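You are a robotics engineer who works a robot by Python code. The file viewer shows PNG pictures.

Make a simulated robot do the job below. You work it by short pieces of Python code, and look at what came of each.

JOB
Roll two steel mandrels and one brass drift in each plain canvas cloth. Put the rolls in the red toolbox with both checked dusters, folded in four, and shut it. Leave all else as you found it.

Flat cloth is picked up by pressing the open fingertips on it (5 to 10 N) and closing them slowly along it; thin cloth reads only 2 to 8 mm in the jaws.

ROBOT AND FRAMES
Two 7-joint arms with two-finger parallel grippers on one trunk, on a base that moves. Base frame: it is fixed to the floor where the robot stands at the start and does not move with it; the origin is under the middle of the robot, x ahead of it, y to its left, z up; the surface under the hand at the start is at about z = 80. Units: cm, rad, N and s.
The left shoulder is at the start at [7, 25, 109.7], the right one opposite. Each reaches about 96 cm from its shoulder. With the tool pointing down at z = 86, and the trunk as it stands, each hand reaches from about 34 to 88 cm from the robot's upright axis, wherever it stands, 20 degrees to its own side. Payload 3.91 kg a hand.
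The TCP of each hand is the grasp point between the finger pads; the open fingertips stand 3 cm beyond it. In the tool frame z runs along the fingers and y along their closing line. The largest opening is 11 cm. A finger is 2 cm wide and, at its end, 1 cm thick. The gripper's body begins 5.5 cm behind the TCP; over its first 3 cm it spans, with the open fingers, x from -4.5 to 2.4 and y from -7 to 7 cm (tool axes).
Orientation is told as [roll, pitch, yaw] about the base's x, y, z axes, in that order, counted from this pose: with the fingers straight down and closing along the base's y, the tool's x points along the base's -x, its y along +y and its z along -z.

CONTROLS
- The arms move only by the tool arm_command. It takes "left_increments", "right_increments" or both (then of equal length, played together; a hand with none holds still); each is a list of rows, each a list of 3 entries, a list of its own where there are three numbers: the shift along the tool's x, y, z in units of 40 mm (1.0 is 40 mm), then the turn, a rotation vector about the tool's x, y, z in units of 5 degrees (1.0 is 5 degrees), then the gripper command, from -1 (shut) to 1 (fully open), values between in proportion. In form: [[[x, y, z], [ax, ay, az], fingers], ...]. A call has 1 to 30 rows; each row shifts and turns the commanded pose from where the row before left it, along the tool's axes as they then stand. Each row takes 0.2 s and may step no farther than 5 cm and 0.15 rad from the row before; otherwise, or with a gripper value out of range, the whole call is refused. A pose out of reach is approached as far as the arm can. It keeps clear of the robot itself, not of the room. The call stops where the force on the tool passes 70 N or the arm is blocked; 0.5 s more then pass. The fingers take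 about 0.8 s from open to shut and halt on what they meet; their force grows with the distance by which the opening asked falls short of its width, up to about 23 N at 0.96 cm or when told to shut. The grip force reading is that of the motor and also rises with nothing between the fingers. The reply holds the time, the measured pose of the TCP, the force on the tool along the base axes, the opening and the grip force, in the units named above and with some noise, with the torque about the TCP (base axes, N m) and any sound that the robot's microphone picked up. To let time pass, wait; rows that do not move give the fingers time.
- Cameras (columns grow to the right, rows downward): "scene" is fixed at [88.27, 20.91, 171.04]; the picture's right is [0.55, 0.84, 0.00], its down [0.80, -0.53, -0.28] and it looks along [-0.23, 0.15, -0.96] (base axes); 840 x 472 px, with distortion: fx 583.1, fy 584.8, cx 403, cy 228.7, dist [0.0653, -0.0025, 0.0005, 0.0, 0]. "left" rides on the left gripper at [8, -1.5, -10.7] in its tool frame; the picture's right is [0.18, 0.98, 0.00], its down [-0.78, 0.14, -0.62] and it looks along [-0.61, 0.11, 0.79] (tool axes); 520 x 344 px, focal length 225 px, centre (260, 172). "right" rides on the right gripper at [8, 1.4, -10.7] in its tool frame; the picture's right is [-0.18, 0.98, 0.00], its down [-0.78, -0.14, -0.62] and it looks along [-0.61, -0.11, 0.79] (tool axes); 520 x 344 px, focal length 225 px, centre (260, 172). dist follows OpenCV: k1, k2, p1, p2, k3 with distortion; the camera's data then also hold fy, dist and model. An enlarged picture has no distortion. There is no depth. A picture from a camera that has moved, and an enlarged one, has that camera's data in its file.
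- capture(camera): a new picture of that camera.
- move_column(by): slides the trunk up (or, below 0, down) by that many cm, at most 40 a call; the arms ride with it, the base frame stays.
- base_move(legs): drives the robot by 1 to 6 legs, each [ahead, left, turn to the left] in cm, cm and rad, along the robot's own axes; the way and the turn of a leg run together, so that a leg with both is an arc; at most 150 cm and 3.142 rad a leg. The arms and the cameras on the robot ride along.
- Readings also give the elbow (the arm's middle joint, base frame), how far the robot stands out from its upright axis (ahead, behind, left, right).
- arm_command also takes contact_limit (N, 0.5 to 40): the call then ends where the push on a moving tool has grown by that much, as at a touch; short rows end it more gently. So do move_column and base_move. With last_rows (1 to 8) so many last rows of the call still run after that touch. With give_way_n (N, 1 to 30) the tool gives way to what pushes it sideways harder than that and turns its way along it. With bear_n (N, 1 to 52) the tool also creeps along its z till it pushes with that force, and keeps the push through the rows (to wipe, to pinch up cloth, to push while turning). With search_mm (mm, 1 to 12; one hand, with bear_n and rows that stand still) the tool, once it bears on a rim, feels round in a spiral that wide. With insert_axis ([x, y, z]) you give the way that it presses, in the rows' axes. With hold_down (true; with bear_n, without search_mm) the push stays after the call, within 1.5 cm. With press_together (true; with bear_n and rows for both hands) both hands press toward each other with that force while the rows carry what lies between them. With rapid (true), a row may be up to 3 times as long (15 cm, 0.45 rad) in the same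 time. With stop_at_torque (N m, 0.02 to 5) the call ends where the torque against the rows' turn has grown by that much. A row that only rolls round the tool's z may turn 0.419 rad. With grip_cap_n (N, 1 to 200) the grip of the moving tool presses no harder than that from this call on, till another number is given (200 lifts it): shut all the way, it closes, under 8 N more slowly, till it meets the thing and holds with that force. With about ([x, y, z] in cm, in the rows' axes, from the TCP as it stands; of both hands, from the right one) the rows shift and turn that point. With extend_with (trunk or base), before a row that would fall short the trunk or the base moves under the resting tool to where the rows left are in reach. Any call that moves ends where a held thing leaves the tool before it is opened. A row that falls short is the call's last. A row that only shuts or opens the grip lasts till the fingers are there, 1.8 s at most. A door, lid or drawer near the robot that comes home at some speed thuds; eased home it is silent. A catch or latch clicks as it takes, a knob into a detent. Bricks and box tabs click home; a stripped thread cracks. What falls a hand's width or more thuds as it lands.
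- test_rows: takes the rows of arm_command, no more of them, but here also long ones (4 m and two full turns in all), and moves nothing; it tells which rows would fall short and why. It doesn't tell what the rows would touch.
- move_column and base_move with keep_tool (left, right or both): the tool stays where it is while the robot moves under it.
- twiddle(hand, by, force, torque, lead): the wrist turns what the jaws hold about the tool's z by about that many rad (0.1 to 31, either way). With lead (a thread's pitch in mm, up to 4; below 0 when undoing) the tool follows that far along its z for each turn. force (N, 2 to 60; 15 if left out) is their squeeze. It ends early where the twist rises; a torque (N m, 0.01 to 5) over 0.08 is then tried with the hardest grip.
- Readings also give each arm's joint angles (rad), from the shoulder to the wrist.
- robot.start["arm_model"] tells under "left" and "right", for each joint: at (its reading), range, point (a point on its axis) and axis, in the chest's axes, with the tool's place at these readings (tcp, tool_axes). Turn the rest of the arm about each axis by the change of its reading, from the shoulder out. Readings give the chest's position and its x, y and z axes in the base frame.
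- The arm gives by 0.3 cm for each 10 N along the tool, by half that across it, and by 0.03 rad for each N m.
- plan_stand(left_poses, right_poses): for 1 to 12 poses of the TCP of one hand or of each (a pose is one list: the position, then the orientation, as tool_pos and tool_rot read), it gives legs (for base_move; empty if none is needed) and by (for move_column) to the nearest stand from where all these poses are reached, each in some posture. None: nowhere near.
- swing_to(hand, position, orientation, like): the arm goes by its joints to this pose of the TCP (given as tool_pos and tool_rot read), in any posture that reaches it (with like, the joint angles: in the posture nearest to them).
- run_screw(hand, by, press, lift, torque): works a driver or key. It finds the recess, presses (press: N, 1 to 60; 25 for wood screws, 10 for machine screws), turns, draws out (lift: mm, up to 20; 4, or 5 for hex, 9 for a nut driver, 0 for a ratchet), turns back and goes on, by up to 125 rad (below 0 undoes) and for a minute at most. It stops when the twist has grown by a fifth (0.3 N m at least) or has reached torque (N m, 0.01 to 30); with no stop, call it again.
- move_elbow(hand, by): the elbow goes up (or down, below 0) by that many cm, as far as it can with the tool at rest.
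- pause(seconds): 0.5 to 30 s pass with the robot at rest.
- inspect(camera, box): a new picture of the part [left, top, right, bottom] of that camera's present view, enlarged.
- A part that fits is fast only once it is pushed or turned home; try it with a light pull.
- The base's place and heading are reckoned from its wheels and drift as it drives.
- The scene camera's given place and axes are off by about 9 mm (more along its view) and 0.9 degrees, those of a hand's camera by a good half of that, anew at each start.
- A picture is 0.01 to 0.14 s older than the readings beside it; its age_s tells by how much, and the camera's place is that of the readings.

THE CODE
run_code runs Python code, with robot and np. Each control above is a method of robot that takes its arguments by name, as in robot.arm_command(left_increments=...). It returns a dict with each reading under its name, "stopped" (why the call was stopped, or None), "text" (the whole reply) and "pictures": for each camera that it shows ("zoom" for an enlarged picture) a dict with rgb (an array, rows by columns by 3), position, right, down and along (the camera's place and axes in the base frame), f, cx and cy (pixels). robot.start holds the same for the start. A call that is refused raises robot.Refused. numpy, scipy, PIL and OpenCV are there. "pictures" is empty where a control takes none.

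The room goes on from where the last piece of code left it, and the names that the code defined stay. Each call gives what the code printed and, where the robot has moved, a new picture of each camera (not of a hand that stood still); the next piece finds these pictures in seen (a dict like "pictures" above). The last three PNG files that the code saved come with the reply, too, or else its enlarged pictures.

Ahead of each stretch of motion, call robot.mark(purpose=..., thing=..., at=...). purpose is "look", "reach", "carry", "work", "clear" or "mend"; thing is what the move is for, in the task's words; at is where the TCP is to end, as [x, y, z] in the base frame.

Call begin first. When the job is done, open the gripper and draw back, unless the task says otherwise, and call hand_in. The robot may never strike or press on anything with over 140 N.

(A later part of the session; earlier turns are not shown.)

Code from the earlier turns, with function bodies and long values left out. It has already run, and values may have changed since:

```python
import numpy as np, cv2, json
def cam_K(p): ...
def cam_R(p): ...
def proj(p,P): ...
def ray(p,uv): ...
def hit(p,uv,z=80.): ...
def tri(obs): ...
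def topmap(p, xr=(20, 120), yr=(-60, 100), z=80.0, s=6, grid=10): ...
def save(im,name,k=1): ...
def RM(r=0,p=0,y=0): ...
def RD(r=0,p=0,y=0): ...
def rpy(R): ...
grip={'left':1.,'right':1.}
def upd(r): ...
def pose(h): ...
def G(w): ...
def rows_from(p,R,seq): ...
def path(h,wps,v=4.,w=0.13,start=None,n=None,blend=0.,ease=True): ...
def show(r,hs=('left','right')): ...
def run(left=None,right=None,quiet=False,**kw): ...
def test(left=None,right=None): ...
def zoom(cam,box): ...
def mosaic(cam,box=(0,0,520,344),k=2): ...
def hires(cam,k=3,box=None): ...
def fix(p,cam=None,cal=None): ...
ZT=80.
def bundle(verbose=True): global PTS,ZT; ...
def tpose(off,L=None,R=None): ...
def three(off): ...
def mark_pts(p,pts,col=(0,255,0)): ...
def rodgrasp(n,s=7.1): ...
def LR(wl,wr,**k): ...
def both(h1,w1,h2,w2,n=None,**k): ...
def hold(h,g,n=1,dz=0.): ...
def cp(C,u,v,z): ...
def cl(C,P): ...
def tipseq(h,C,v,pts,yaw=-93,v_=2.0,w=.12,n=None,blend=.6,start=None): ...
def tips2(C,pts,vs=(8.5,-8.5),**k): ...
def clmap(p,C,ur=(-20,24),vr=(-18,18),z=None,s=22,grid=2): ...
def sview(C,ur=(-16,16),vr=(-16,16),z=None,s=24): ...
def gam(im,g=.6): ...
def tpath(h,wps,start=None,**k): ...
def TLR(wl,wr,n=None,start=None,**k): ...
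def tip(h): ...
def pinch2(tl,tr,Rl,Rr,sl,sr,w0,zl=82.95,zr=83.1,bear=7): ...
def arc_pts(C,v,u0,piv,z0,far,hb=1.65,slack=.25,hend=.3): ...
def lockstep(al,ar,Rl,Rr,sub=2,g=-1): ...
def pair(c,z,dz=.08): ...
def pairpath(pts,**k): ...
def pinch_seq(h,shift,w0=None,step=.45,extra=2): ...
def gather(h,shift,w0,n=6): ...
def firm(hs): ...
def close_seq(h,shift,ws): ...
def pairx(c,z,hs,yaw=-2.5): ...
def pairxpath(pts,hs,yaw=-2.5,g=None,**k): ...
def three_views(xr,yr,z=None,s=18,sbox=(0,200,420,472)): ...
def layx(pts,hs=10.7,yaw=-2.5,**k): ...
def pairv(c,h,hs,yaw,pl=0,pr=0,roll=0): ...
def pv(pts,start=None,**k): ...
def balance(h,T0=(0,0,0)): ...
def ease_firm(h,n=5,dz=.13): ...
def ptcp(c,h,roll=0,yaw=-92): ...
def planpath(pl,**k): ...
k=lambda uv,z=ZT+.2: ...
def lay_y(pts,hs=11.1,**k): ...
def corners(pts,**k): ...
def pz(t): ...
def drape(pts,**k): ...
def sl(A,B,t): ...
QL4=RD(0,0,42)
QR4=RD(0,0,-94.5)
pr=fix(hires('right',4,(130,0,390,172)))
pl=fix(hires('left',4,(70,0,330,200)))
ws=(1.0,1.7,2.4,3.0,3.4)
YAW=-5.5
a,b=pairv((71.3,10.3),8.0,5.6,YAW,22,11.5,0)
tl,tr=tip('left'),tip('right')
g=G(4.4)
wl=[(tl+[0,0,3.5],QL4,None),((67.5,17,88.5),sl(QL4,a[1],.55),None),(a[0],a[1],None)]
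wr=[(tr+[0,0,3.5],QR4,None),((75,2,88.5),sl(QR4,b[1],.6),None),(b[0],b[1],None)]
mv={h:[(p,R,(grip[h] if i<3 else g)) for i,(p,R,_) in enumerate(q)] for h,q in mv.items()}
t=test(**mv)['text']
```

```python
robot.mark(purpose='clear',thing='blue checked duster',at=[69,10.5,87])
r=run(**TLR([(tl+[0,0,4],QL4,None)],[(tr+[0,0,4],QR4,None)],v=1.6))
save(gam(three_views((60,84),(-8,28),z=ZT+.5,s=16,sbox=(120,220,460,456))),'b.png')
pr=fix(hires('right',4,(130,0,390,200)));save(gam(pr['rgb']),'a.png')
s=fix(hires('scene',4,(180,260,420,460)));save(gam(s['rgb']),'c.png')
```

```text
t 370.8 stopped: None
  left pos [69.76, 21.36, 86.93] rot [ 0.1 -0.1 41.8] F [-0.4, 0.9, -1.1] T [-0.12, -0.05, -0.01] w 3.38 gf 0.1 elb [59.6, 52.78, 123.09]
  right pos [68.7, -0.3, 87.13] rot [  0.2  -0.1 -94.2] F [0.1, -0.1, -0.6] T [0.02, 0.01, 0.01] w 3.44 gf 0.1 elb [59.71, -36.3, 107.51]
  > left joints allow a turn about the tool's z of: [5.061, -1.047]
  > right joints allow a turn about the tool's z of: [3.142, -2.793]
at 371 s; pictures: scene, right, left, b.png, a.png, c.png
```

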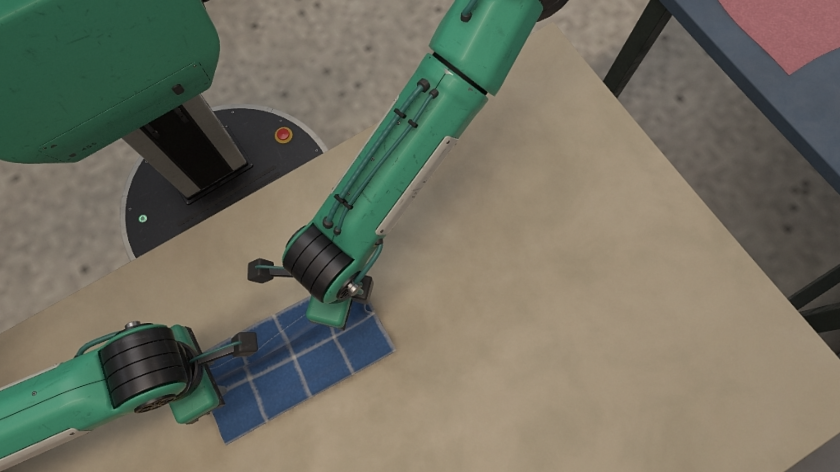

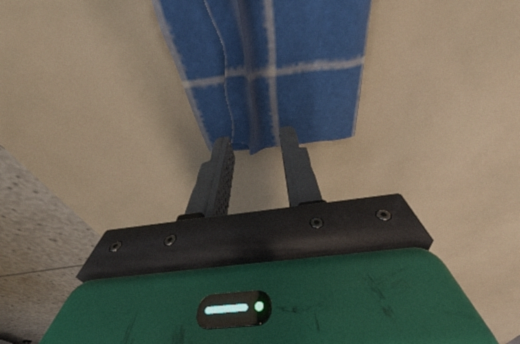

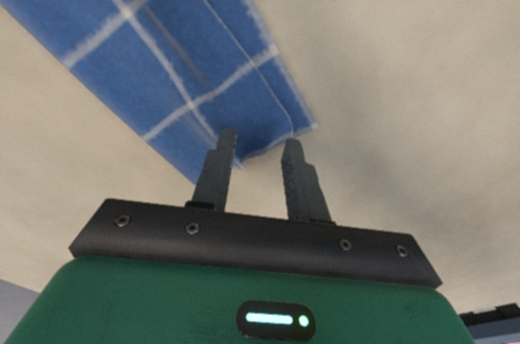

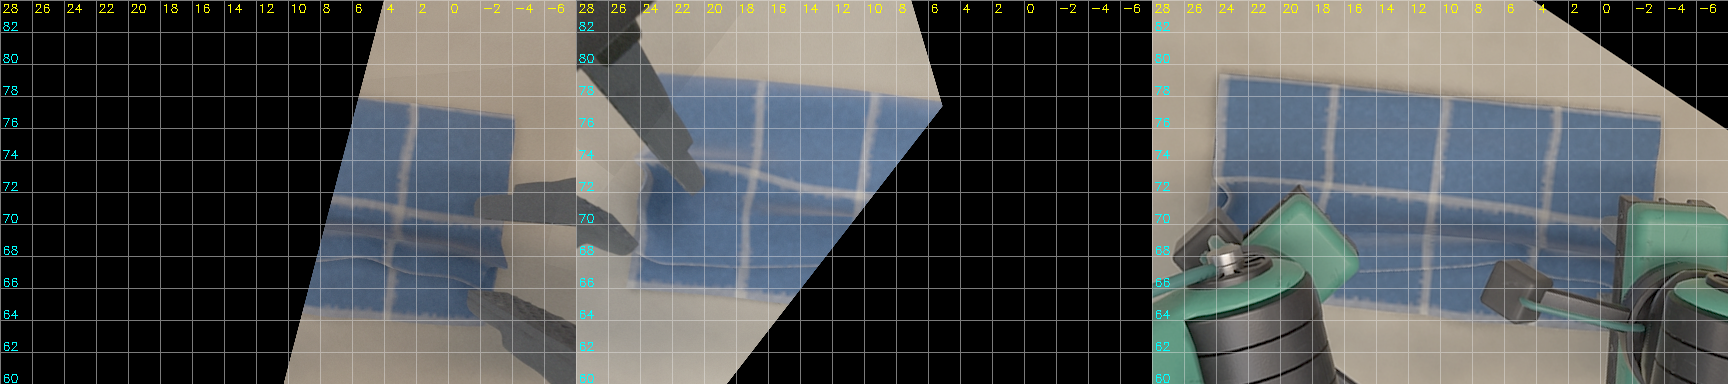

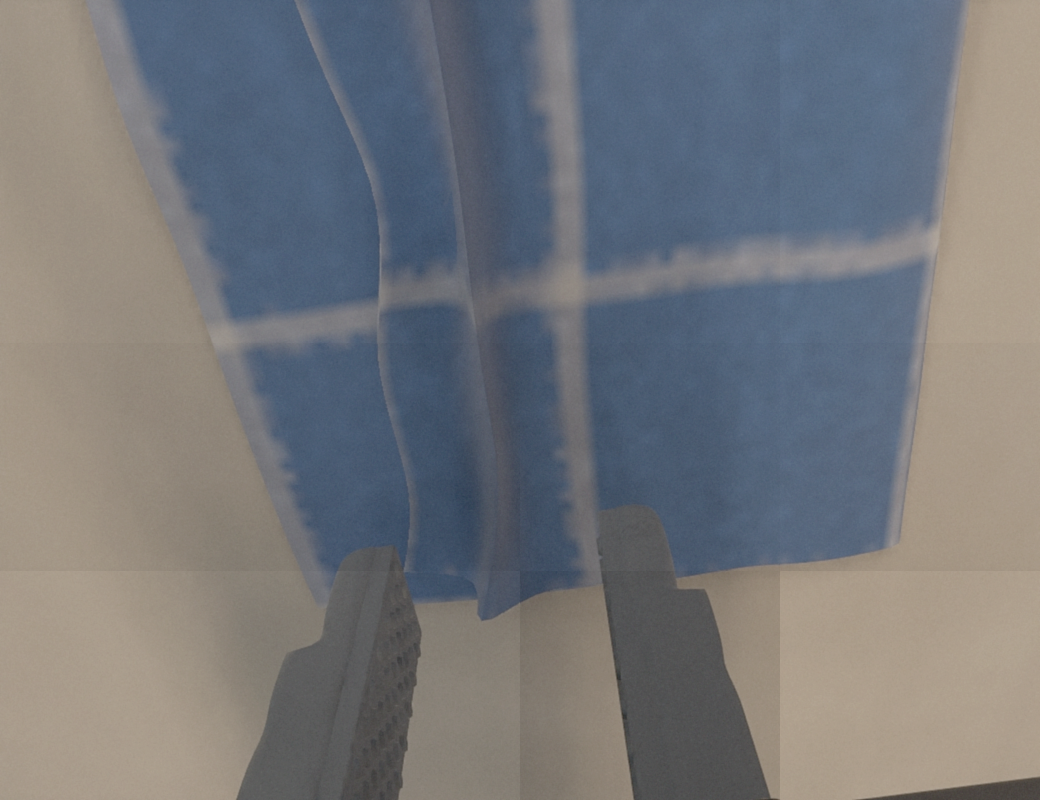

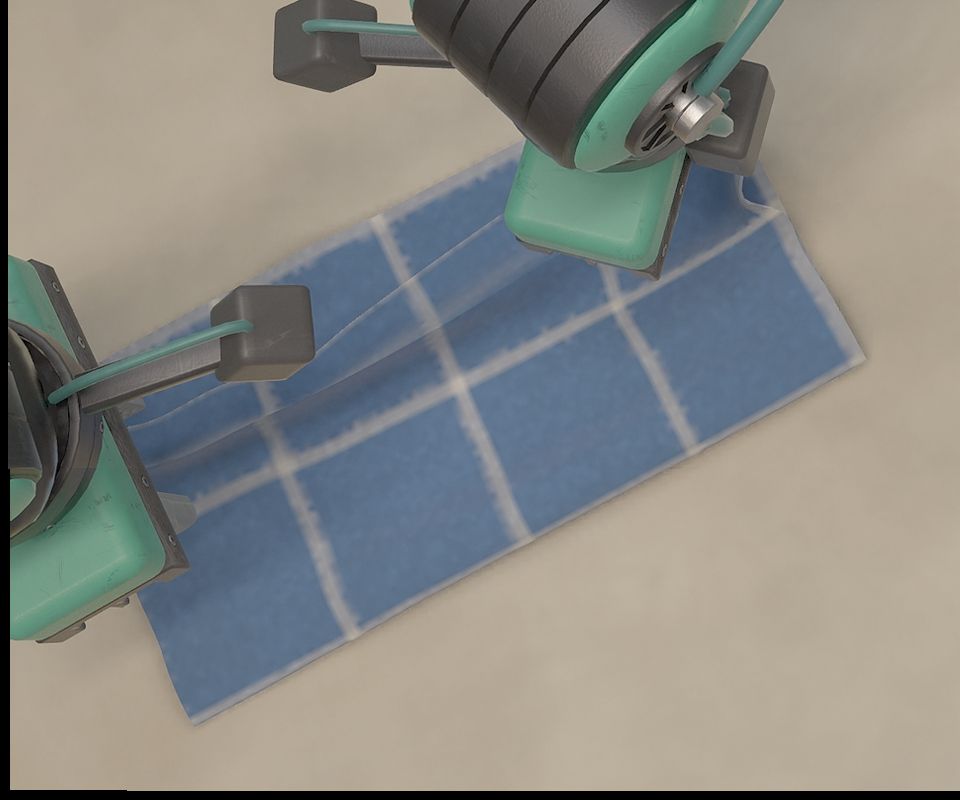

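```python
YAW=-6
a,b=pairv((71.6,10.4),4.5,5.6,YAW,22,11.5,0)
tl,tr=tip('left'),tip('right')
wl=[((66.8,17.5,86),sl(QL4,a[1],.5),None),(a[0],a[1],None)]
wr=[((75,2.5,86),sl(QR4,b[1],.6),None),(b[0],b[1],None)]
mv=TLR(wl,wr,v=2.5,w=.135,blend=1.5)
mv={h:[(p,R,g) for i,(p,R,_) in enumerate(q)] for h,q in mv.items()}
t=test(**mv)['text'];print(len(mv['left']),t[:900])
if 'every row' in t:
    robot.mark(purpose='reach',thing='middle of the half-folded blue duster',at=[71.6,10.4,83.2])
    r=run(**mv)
    pl=fix(hires('left',2,(0,0,520,230)));pr=fix(hires('right',2,(0,0,520,230)))
    save(gam(np.hstack([topmap(pl,(60,84),(-6,26),z=ZT+.3,s=24,grid=2),topmap(pr,(60,84),(-6,26),z=ZT+.4,s=24,grid=2)])),'b.png')
```

```text
TEST 13 rows: every row is in reach
13 every row is in reach
t 373.7 stopped: None
  left pos [65.02, 11.14, 87.3] rot [  0.1 -22.2  -6. ] F [-0.2, 0.6, -0.7] T [-0.08, -0.06, -0.06] w 4.37 gf 0.0 elb [61.91, 41.61, 126.68]
  right pos [77.82, 9.78, 87.57] rot [-0.3 11.6 -6.3] F [2.2, 0.1, 0.1] T [-0.04, 0.27, -0.05] w 4.45 gf 0.1 elb [64.9, -23.9, 106.21]
  > left joints allow a turn about the tool's z of: [5.061, -1.222]
  > right joints allow a turn about the tool's z of: [4.887, -1.047]
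at 374 s; pictures: scene, right, left, b.png
```

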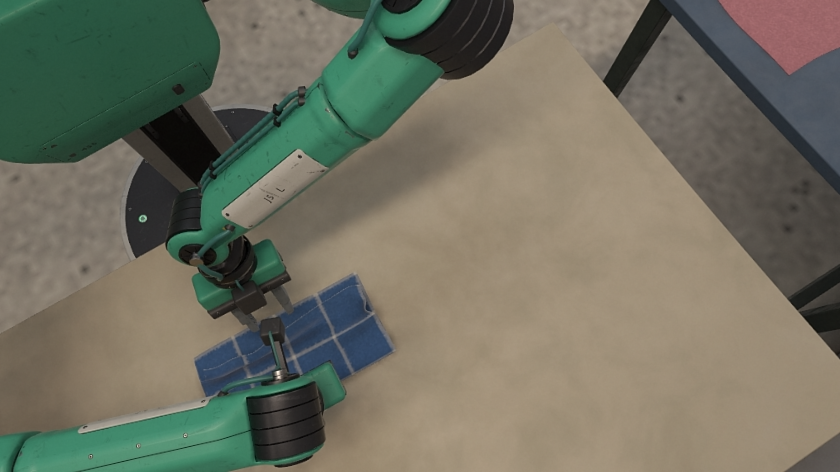

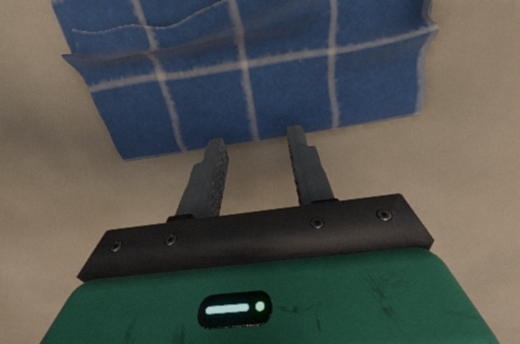

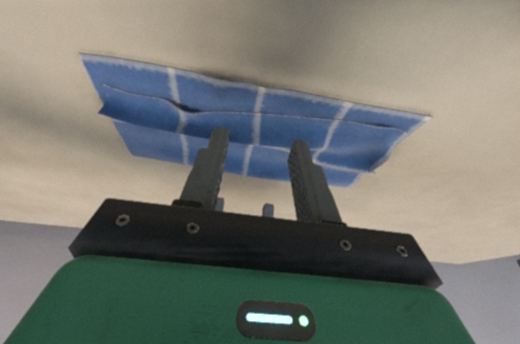

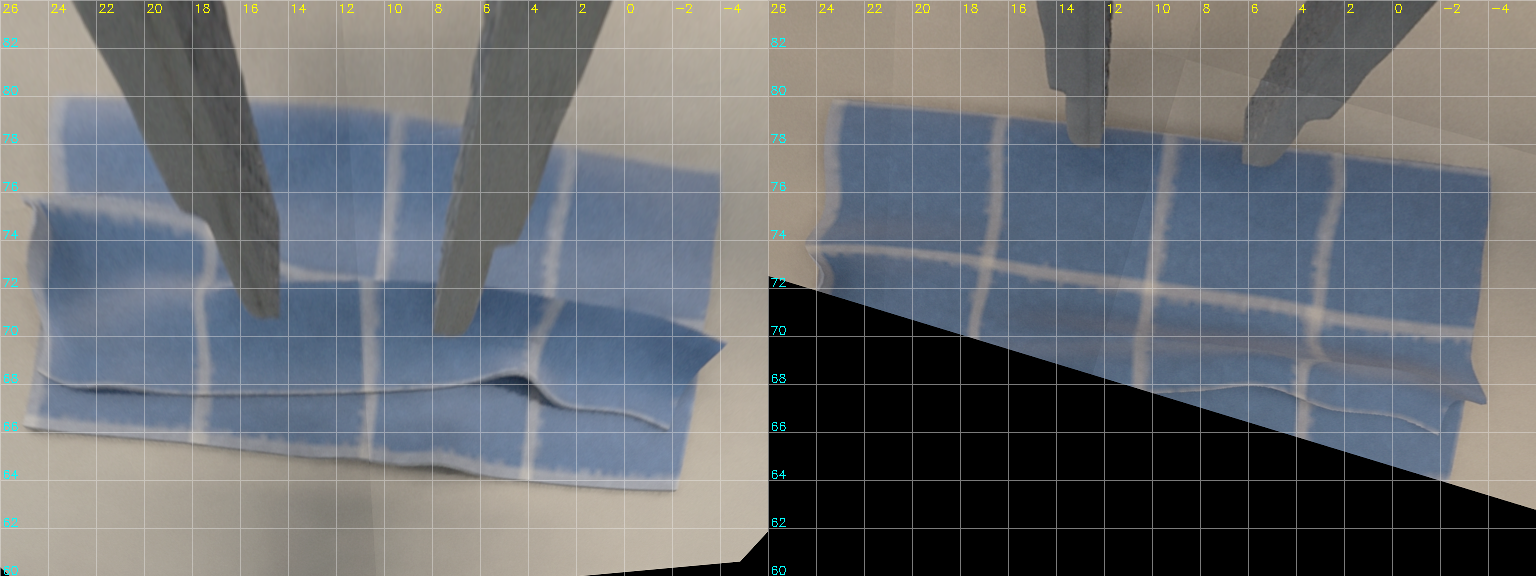

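```python
QLv,QRv=a[1],b[1]
mv=TLR([((66.55,11.1,80.75),QLv,None)],[((77.05,9.8,80.85),QRv,None)],v=1.5)
mv={h:[(p,R,g) for i,(p,R,_) in enumerate(q)] for h,q in mv.items()}
r=run(**mv,quiet=True);print(r['stopped'])
r=run(left=hold('left',g,3),right=hold('right',g,3),bear_n=8)
pl=fix(hires('left',3,(130,40,390,200)));pr=fix(hires('right',3,(130,40,390,200)))
save(gam(np.hstack([pl['rgb'],pr['rgb']])),'a.png')
```

```text
None
t 375.6 stopped: None
  left pos [65.51, 11.15, 83.1] rot [  0.2 -22.3  -6. ] F [-1.6, 2.1, 10.4] T [0.11, -0.03, -0.02] w 4.37 gf 0.3 elb [63.39, 40.5, 123.6]
  right pos [77.46, 9.72, 83.3] rot [ 0.3 11.2 -5.8] F [3.4, 0.4, 5.7] T [-0.05, 0.19, -0.04] w 4.45 gf 0.0 elb [64.6, -23.99, 103.91]
  > left joints allow a turn about the tool's z of: [5.236, -1.745]
  > right joints allow a turn about the tool's z of: [4.887, -1.047]
at 376 s; pictures: scene, right, left, a.png
```

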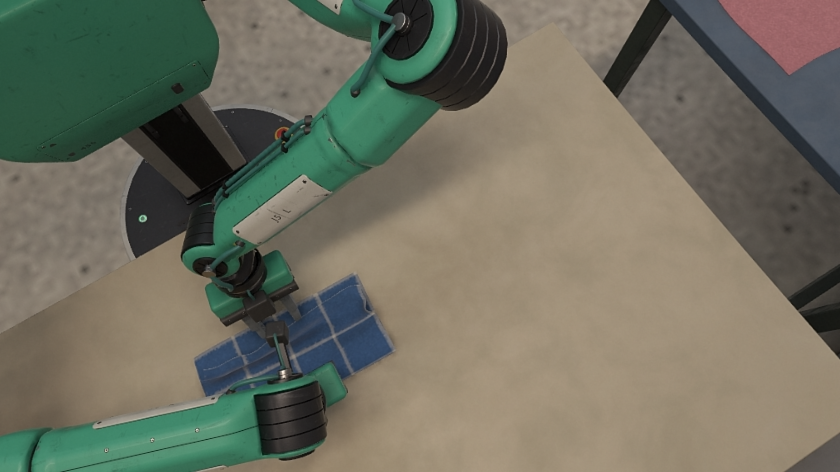

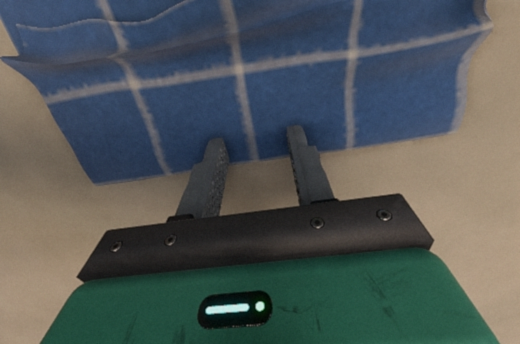

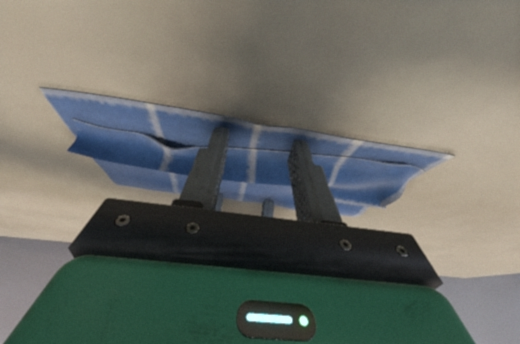

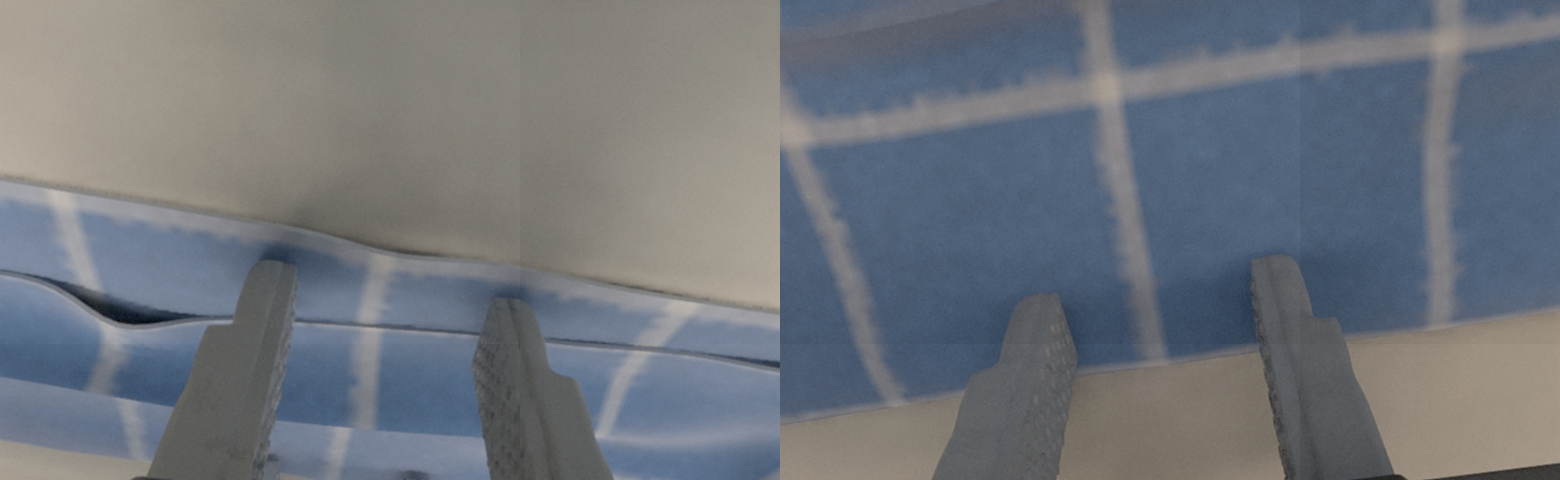

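```python
ws=(3.8,3.2,2.6,1.9,1.2,0,0,0)
sh=[-.09,-.88,0]
r=run(left=close_seq('left',sh,ws),right=close_seq('right',sh,ws),bear_n=8.5)
pl=fix(hires('left',3,(130,40,390,200)));pr=fix(hires('right',3,(130,40,390,200)))
save(gam(np.hstack([pl['rgb'],pr['rgb']])),'a.png')
```

```text
t 377.6 stopped: None
  left pos [65.62, 10.4, 83.1] rot [  0.1 -22.   -6.1] F [-0.4, 2.8, 9.0] T [0.02, -0.05, -0.03] w 0.4 gf 3.0 elb [63.52, 40.01, 123.39]
  right pos [77.33, 8.99, 83.26] rot [ 0.4 11.3 -6. ] F [2.3, 2.2, 8.1] T [-0.02, 0.24, -0.02] w 0.47 gf 23.0 elb [64.4, -24.8, 103.88]
  > left joints allow a turn about the tool's z of: [5.236, -1.745]
  > right joints allow a turn about the tool's z of: [4.887, -1.047]
at 378 s; pictures: scene, right, left, a.png
```

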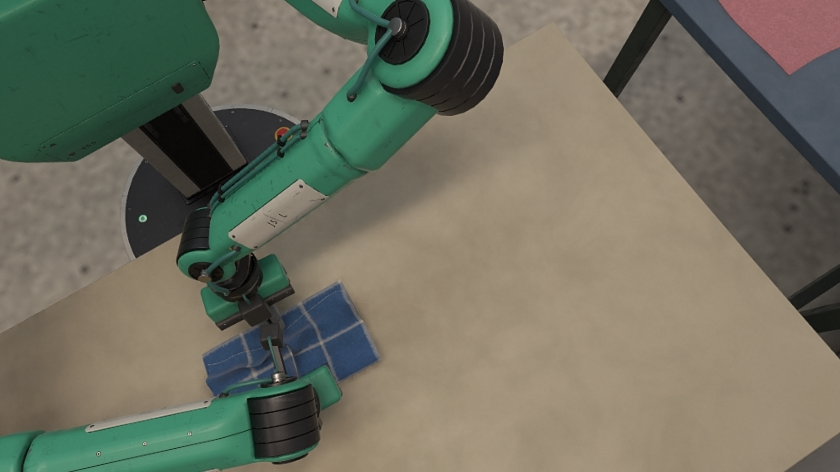

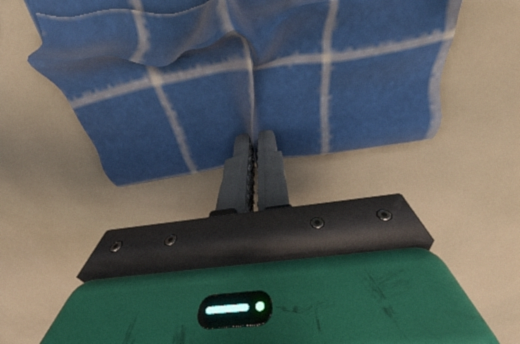

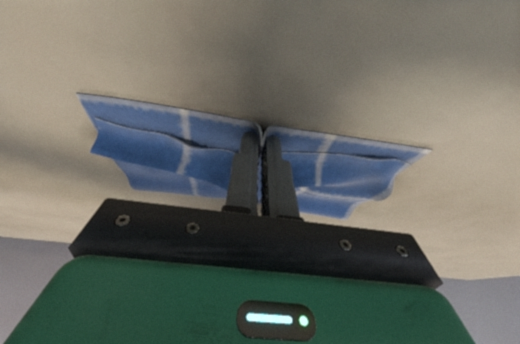

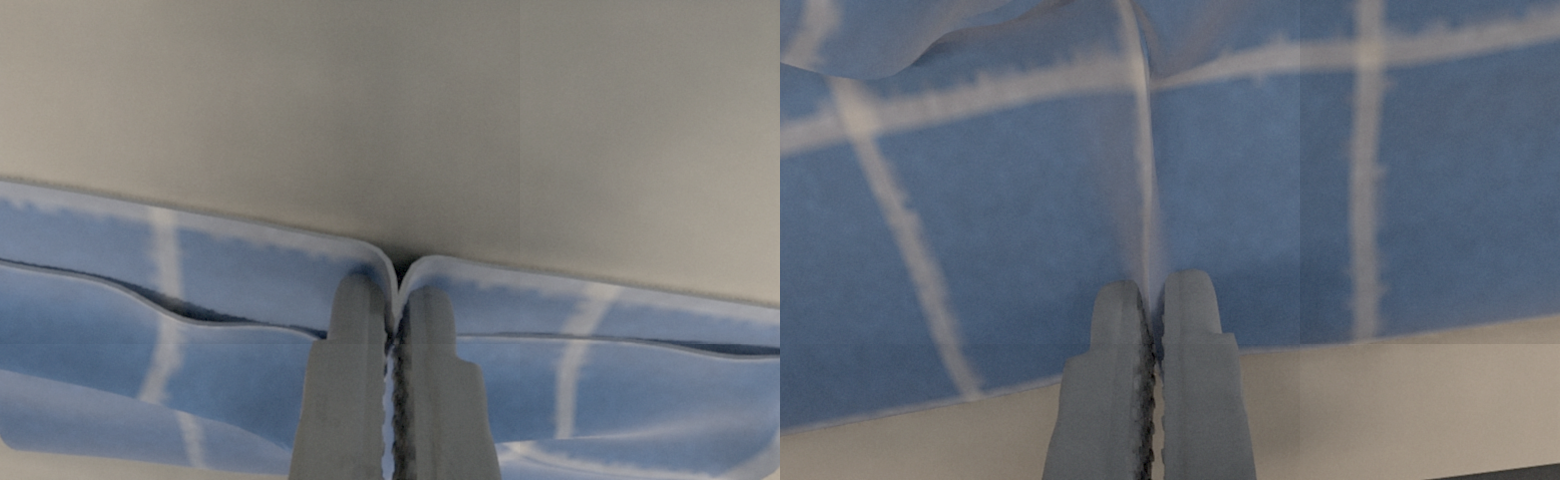

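```python
robot.mark(purpose='work',thing='fold the blue checked duster in four',at=[66,5,100])
pr_,Rr_=pose('right')
r=run(left=ease_firm('left'),right=[(pr_+[0,0,.13*(i+1)],Rr_,-1) for i in range(5)])
tl,tr=tip('left'),tip('right');print(tl,tr,np.linalg.norm((tl-tr)[:2]))
```

```text
t 379.1 stopped: None
  left pos [65.65, 10.27, 83.35] rot [  0.  -21.7  -6.1] F [0.0, 0.8, -1.0] T [-0.08, -0.06, -0.05] w 0.29 gf 23.1 elb [63.4, 40.1, 123.59]
  right pos [77.32, 8.9, 83.59] rot [ 0.2 11.4 -6.1] F [2.1, 0.0, 0.1] T [-0.05, 0.27, -0.03] w 0.47 gf 23.0 elb [64.48, -24.91, 104.1]
  > left joints allow a turn about the tool's z of: [5.236, -1.745]
  > right joints allow a turn about the tool's z of: [4.887, -1.047]
[66.75097284 10.15285781 80.56178614] [76.7312881   8.97228543 80.64921896] 10.049897697247726
at 379 s; pictures: scene, right
```

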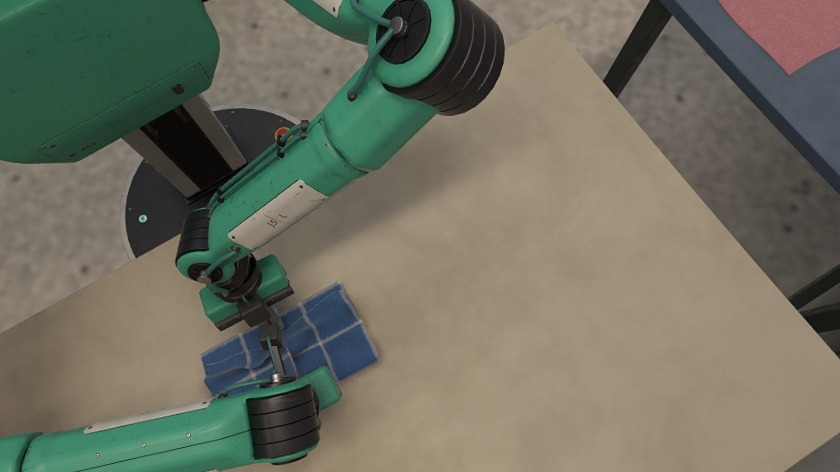

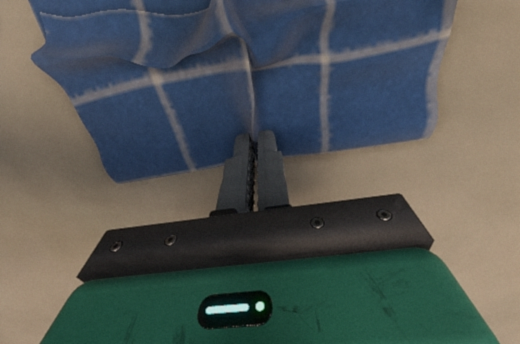

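```python
HS=4.97
pts=[((71.7,9.5),7,HS,-6.5,22,11.5,0,None),((71,8.8),14.5,HS,-8,22,11.5,0,None)]
for i,yw in enumerate(np.linspace(-22,-92,6)):
    f=(i+1)/6
    pts.append(((71-15*f,8.8-16*f),14.5+9*np.sin(f*np.pi/2),HS,yw,22,11.5,0,None))
mv=pv(pts,v=2.6,w=.13)
t=test(**mv)['text'];print(len(mv['left']),t[:900])
if 'every row' in t:
    r=run(**mv)
    robot.pause(seconds=.5)
    pl=fix(hires('left',3,(130,40,390,240)));pr=fix(hires('right',3,(130,0,390,200)))
    save(gam(np.hstack([pl['rgb'],pr['rgb']])),'a.png')
    s=fix(hires('scene',4,(0,240,210,400)));save(gam(s['rgb']),'c.png')
```

```text
TEST 19 rows: every row is in reach
19 every row is in reach
t 383.8 stopped: None
  left pos [56.11, -1.28, 106.25] rot [ -0.1 -22.1 -91.7] F [0.1, 0.1, -0.3] T [-0.03, 0.01, 0.02] w 0.23 gf 23.3 elb [61.49, 42.51, 126.99]
  right pos [55.89, -12.97, 106.55] rot [ -0.3  11.5 -91.6] F [0.1, 0.1, -0.3] T [-0.01, 0.01, 0.07] w 0.43 gf 22.9 elb [43.71, -50.1, 114.78]
  > left joints allow a turn about the tool's z of: [3.316, -3.491]
  > right joints allow a turn about the tool's z of: [3.316, -2.793]
at 385 s; pictures: scene, right, left, a.png, c.png
```

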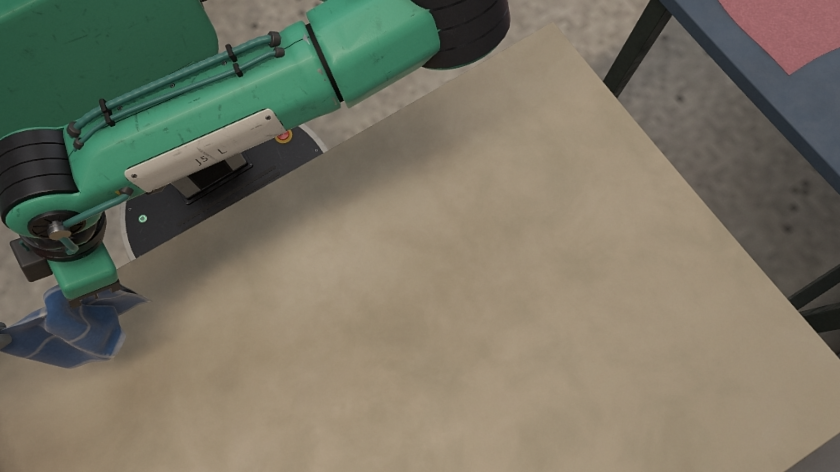

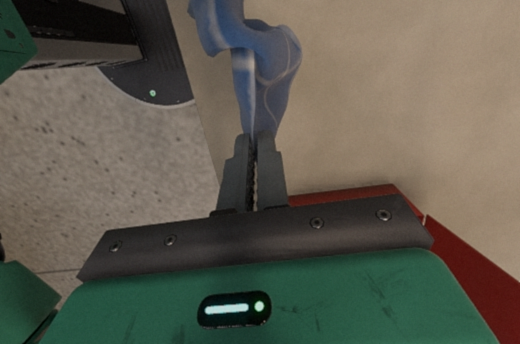

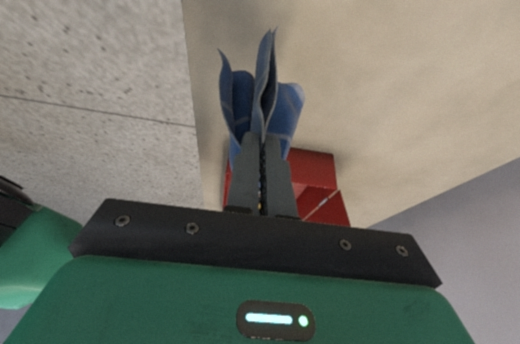

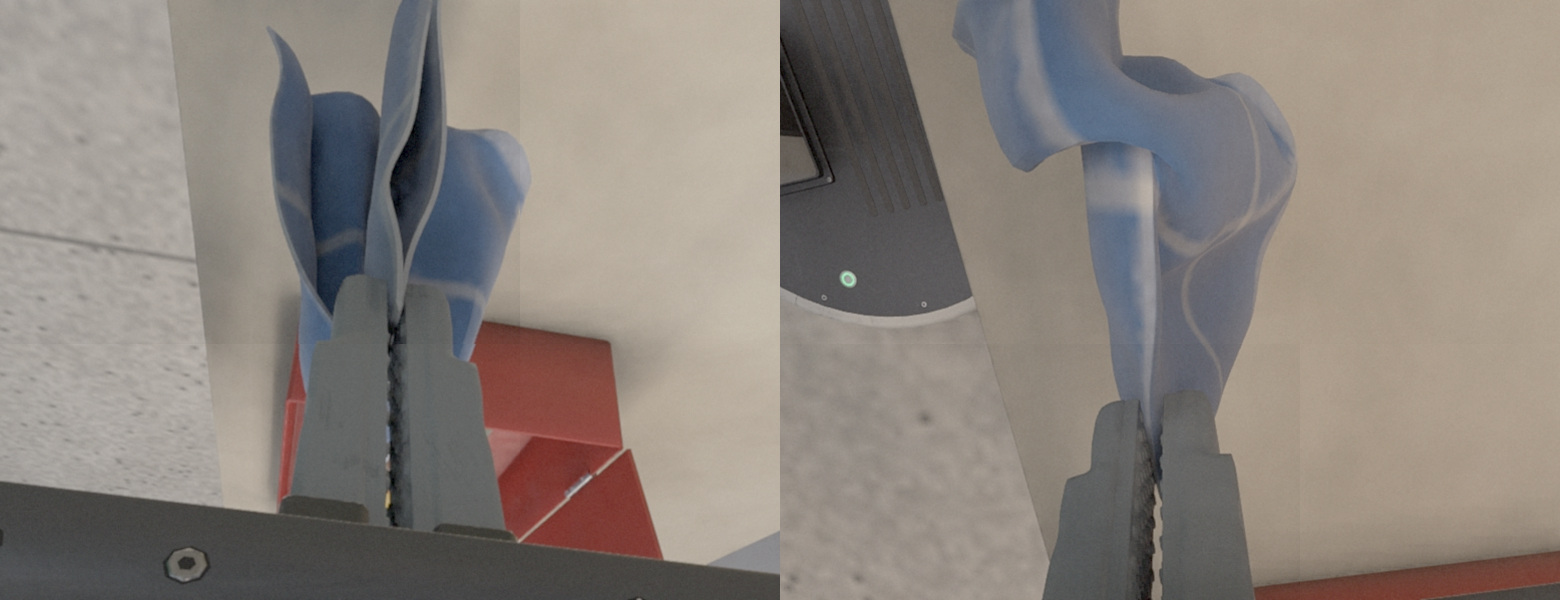

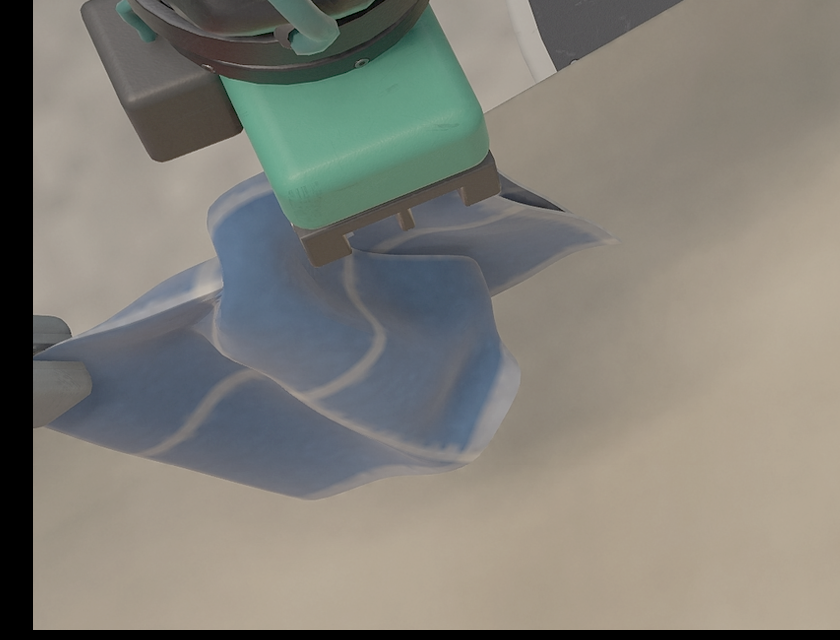

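```python
pl=fix(hires('left',6,(200,10,330,180)));pr=fix(hires('right',6,(170,0,320,150)))
save(gam(pl['rgb']),'a.png');save(gam(pr['rgb']),'b.png')
s=fix(hires('scene',6,(10,275,150,375)));save(gam(s['rgb']),'c.png')
```

```text
at 385 s; pictures: a.png, b.png, c.png
```

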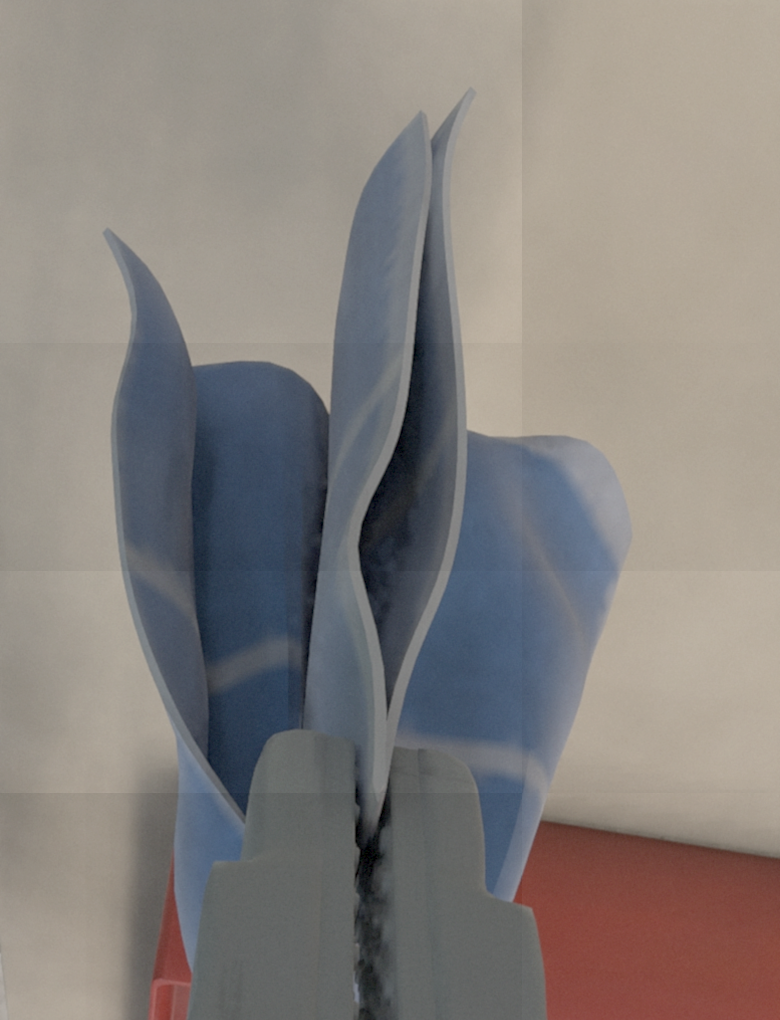

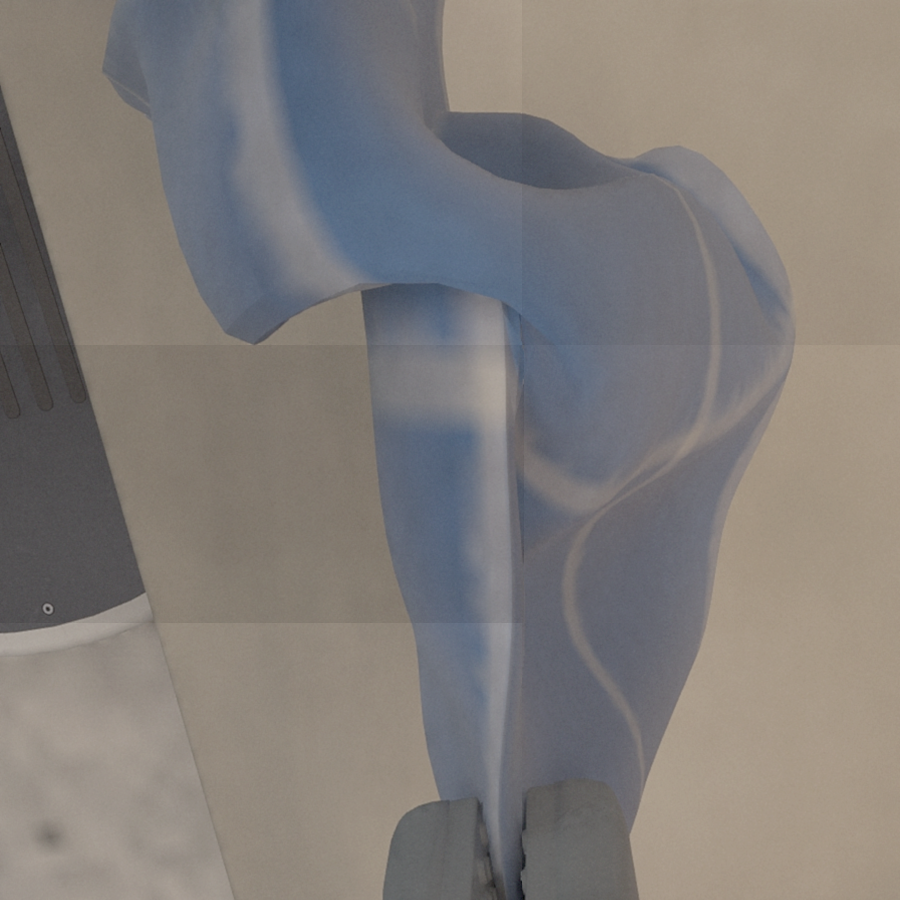

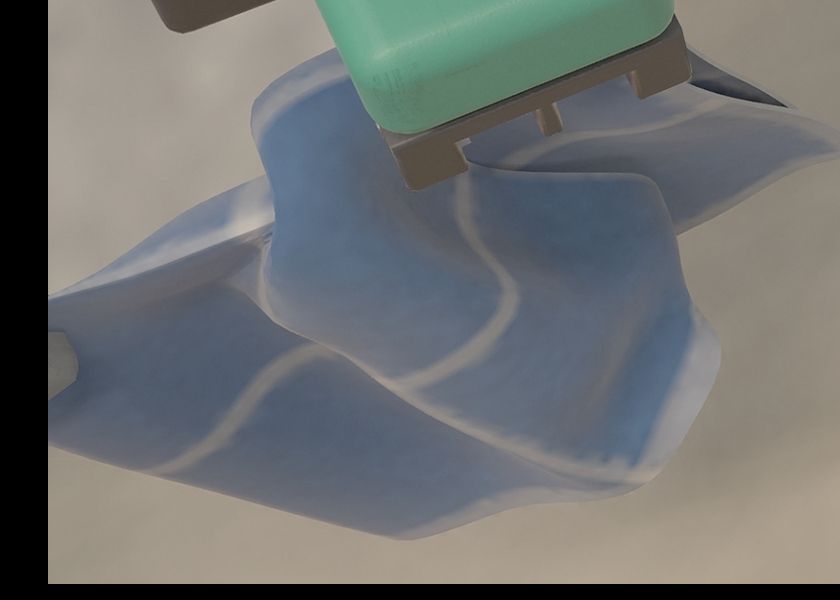

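```python
mv=planpath([((57,2),15,0),((60,7),11.8,-3),((66.5,9),7.5,-12),((73,9.5),1.6,-20)],v=2.2,blend=1.)
t=test(**mv)['text'];print(len(mv['left']),t[:900])
if 'every row' in t:
    robot.mark(purpose='mend',thing='bunched blue checked duster',at=[74,9.5,84.5])
    r=run(**mv)
    s=fix(hires('scene',4,(150,220,400,420)));save(gam(s['rgb']),'c.png')
    save(gam(topmap(s,(54,82),(-4,26),z=ZT+.8,s=26,grid=2)),'b.png')
```

```text
TEST 18 rows: every row is in reach
18 every row is in reach
t 389.6 stopped: None
  left pos [74.36, 15.6, 84.42] rot [-19.5 -21.8 -92.2] F [0.0, -0.1, 0.2] T [0.0, -0.02, 0.01] w 0.23 gf 23.1 elb [62.19, 53.32, 109.0]
  right pos [73.94, 3.99, 84.61] rot [-19.7  11.7 -92.2] F [0.0, 0.3, 0.3] T [0.0, -0.06, 0.02] w 0.41 gf 22.8 elb [61.78, -32.21, 104.7]
  > left joints allow a turn about the tool's z of: [2.269, -4.189]
  > right joints allow a turn about the tool's z of: [4.014, -2.443]
at 390 s; pictures: scene, right, left, c.png, b.png
```

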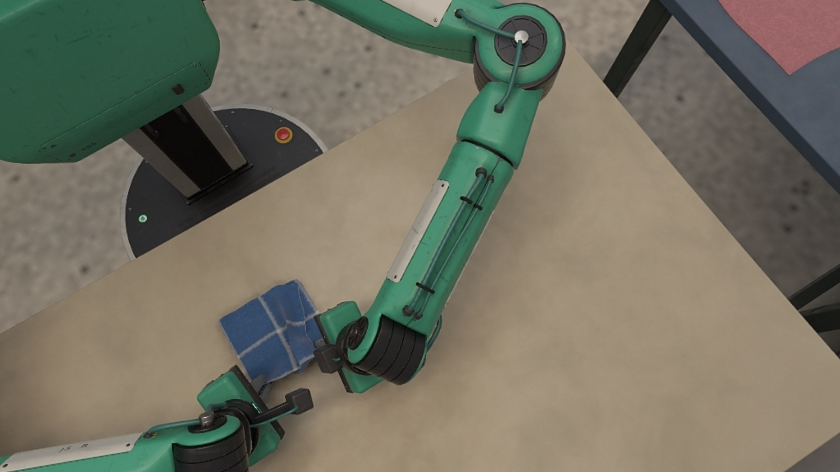

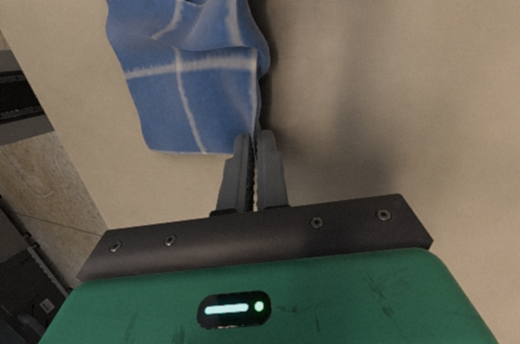

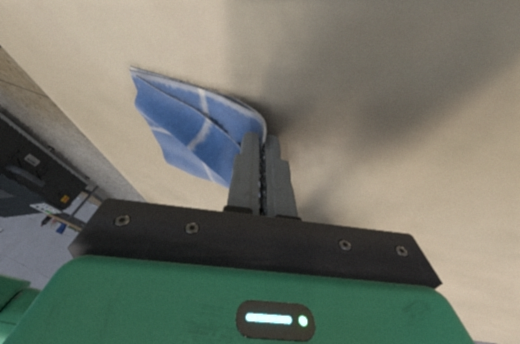

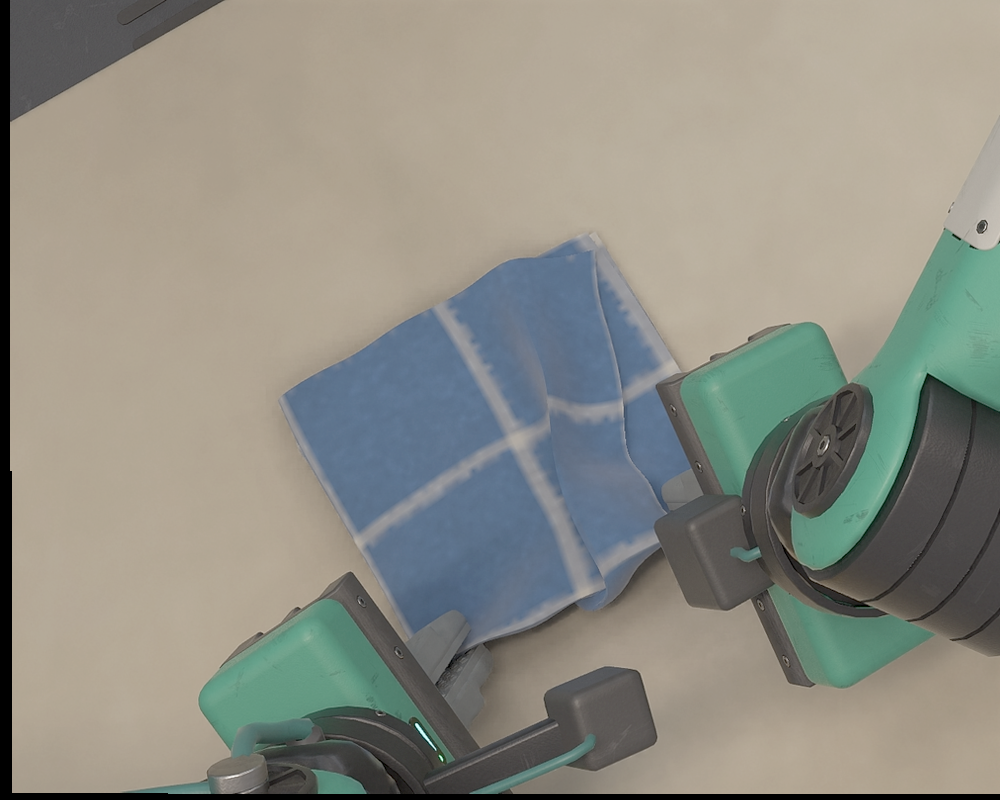

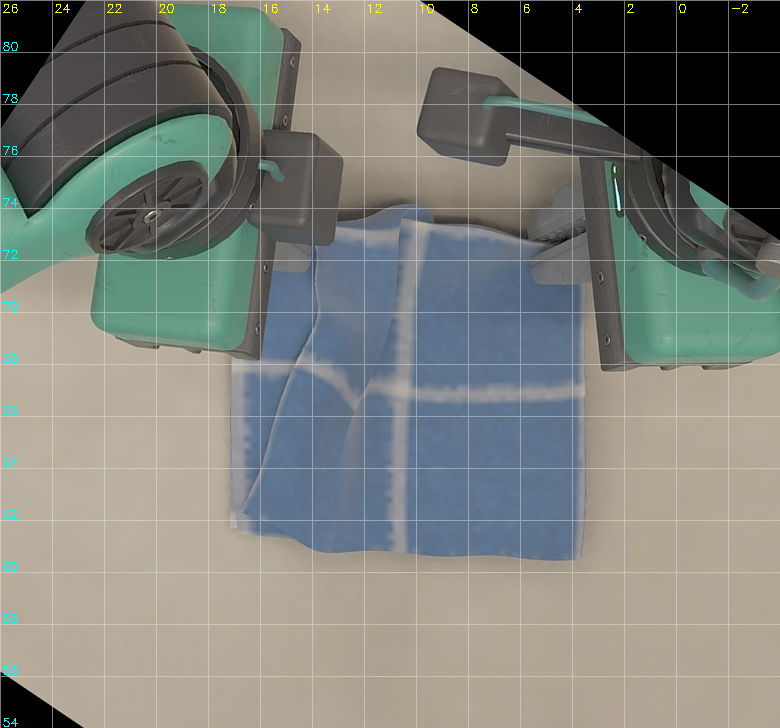

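```python
pl=fix(hires('left',6,(120,55,290,195)));save(gam(pl['rgb']),'a.png')
pr=fix(hires('right',4,(90,0,300,172)));save(gam(pr['rgb']),'b.png')
s=fix(hires('scene',6,(210,270,340,390)));save(gam(s['rgb']),'c.png')
```

```text
at 390 s; pictures: a.png, b.png, c.png
```

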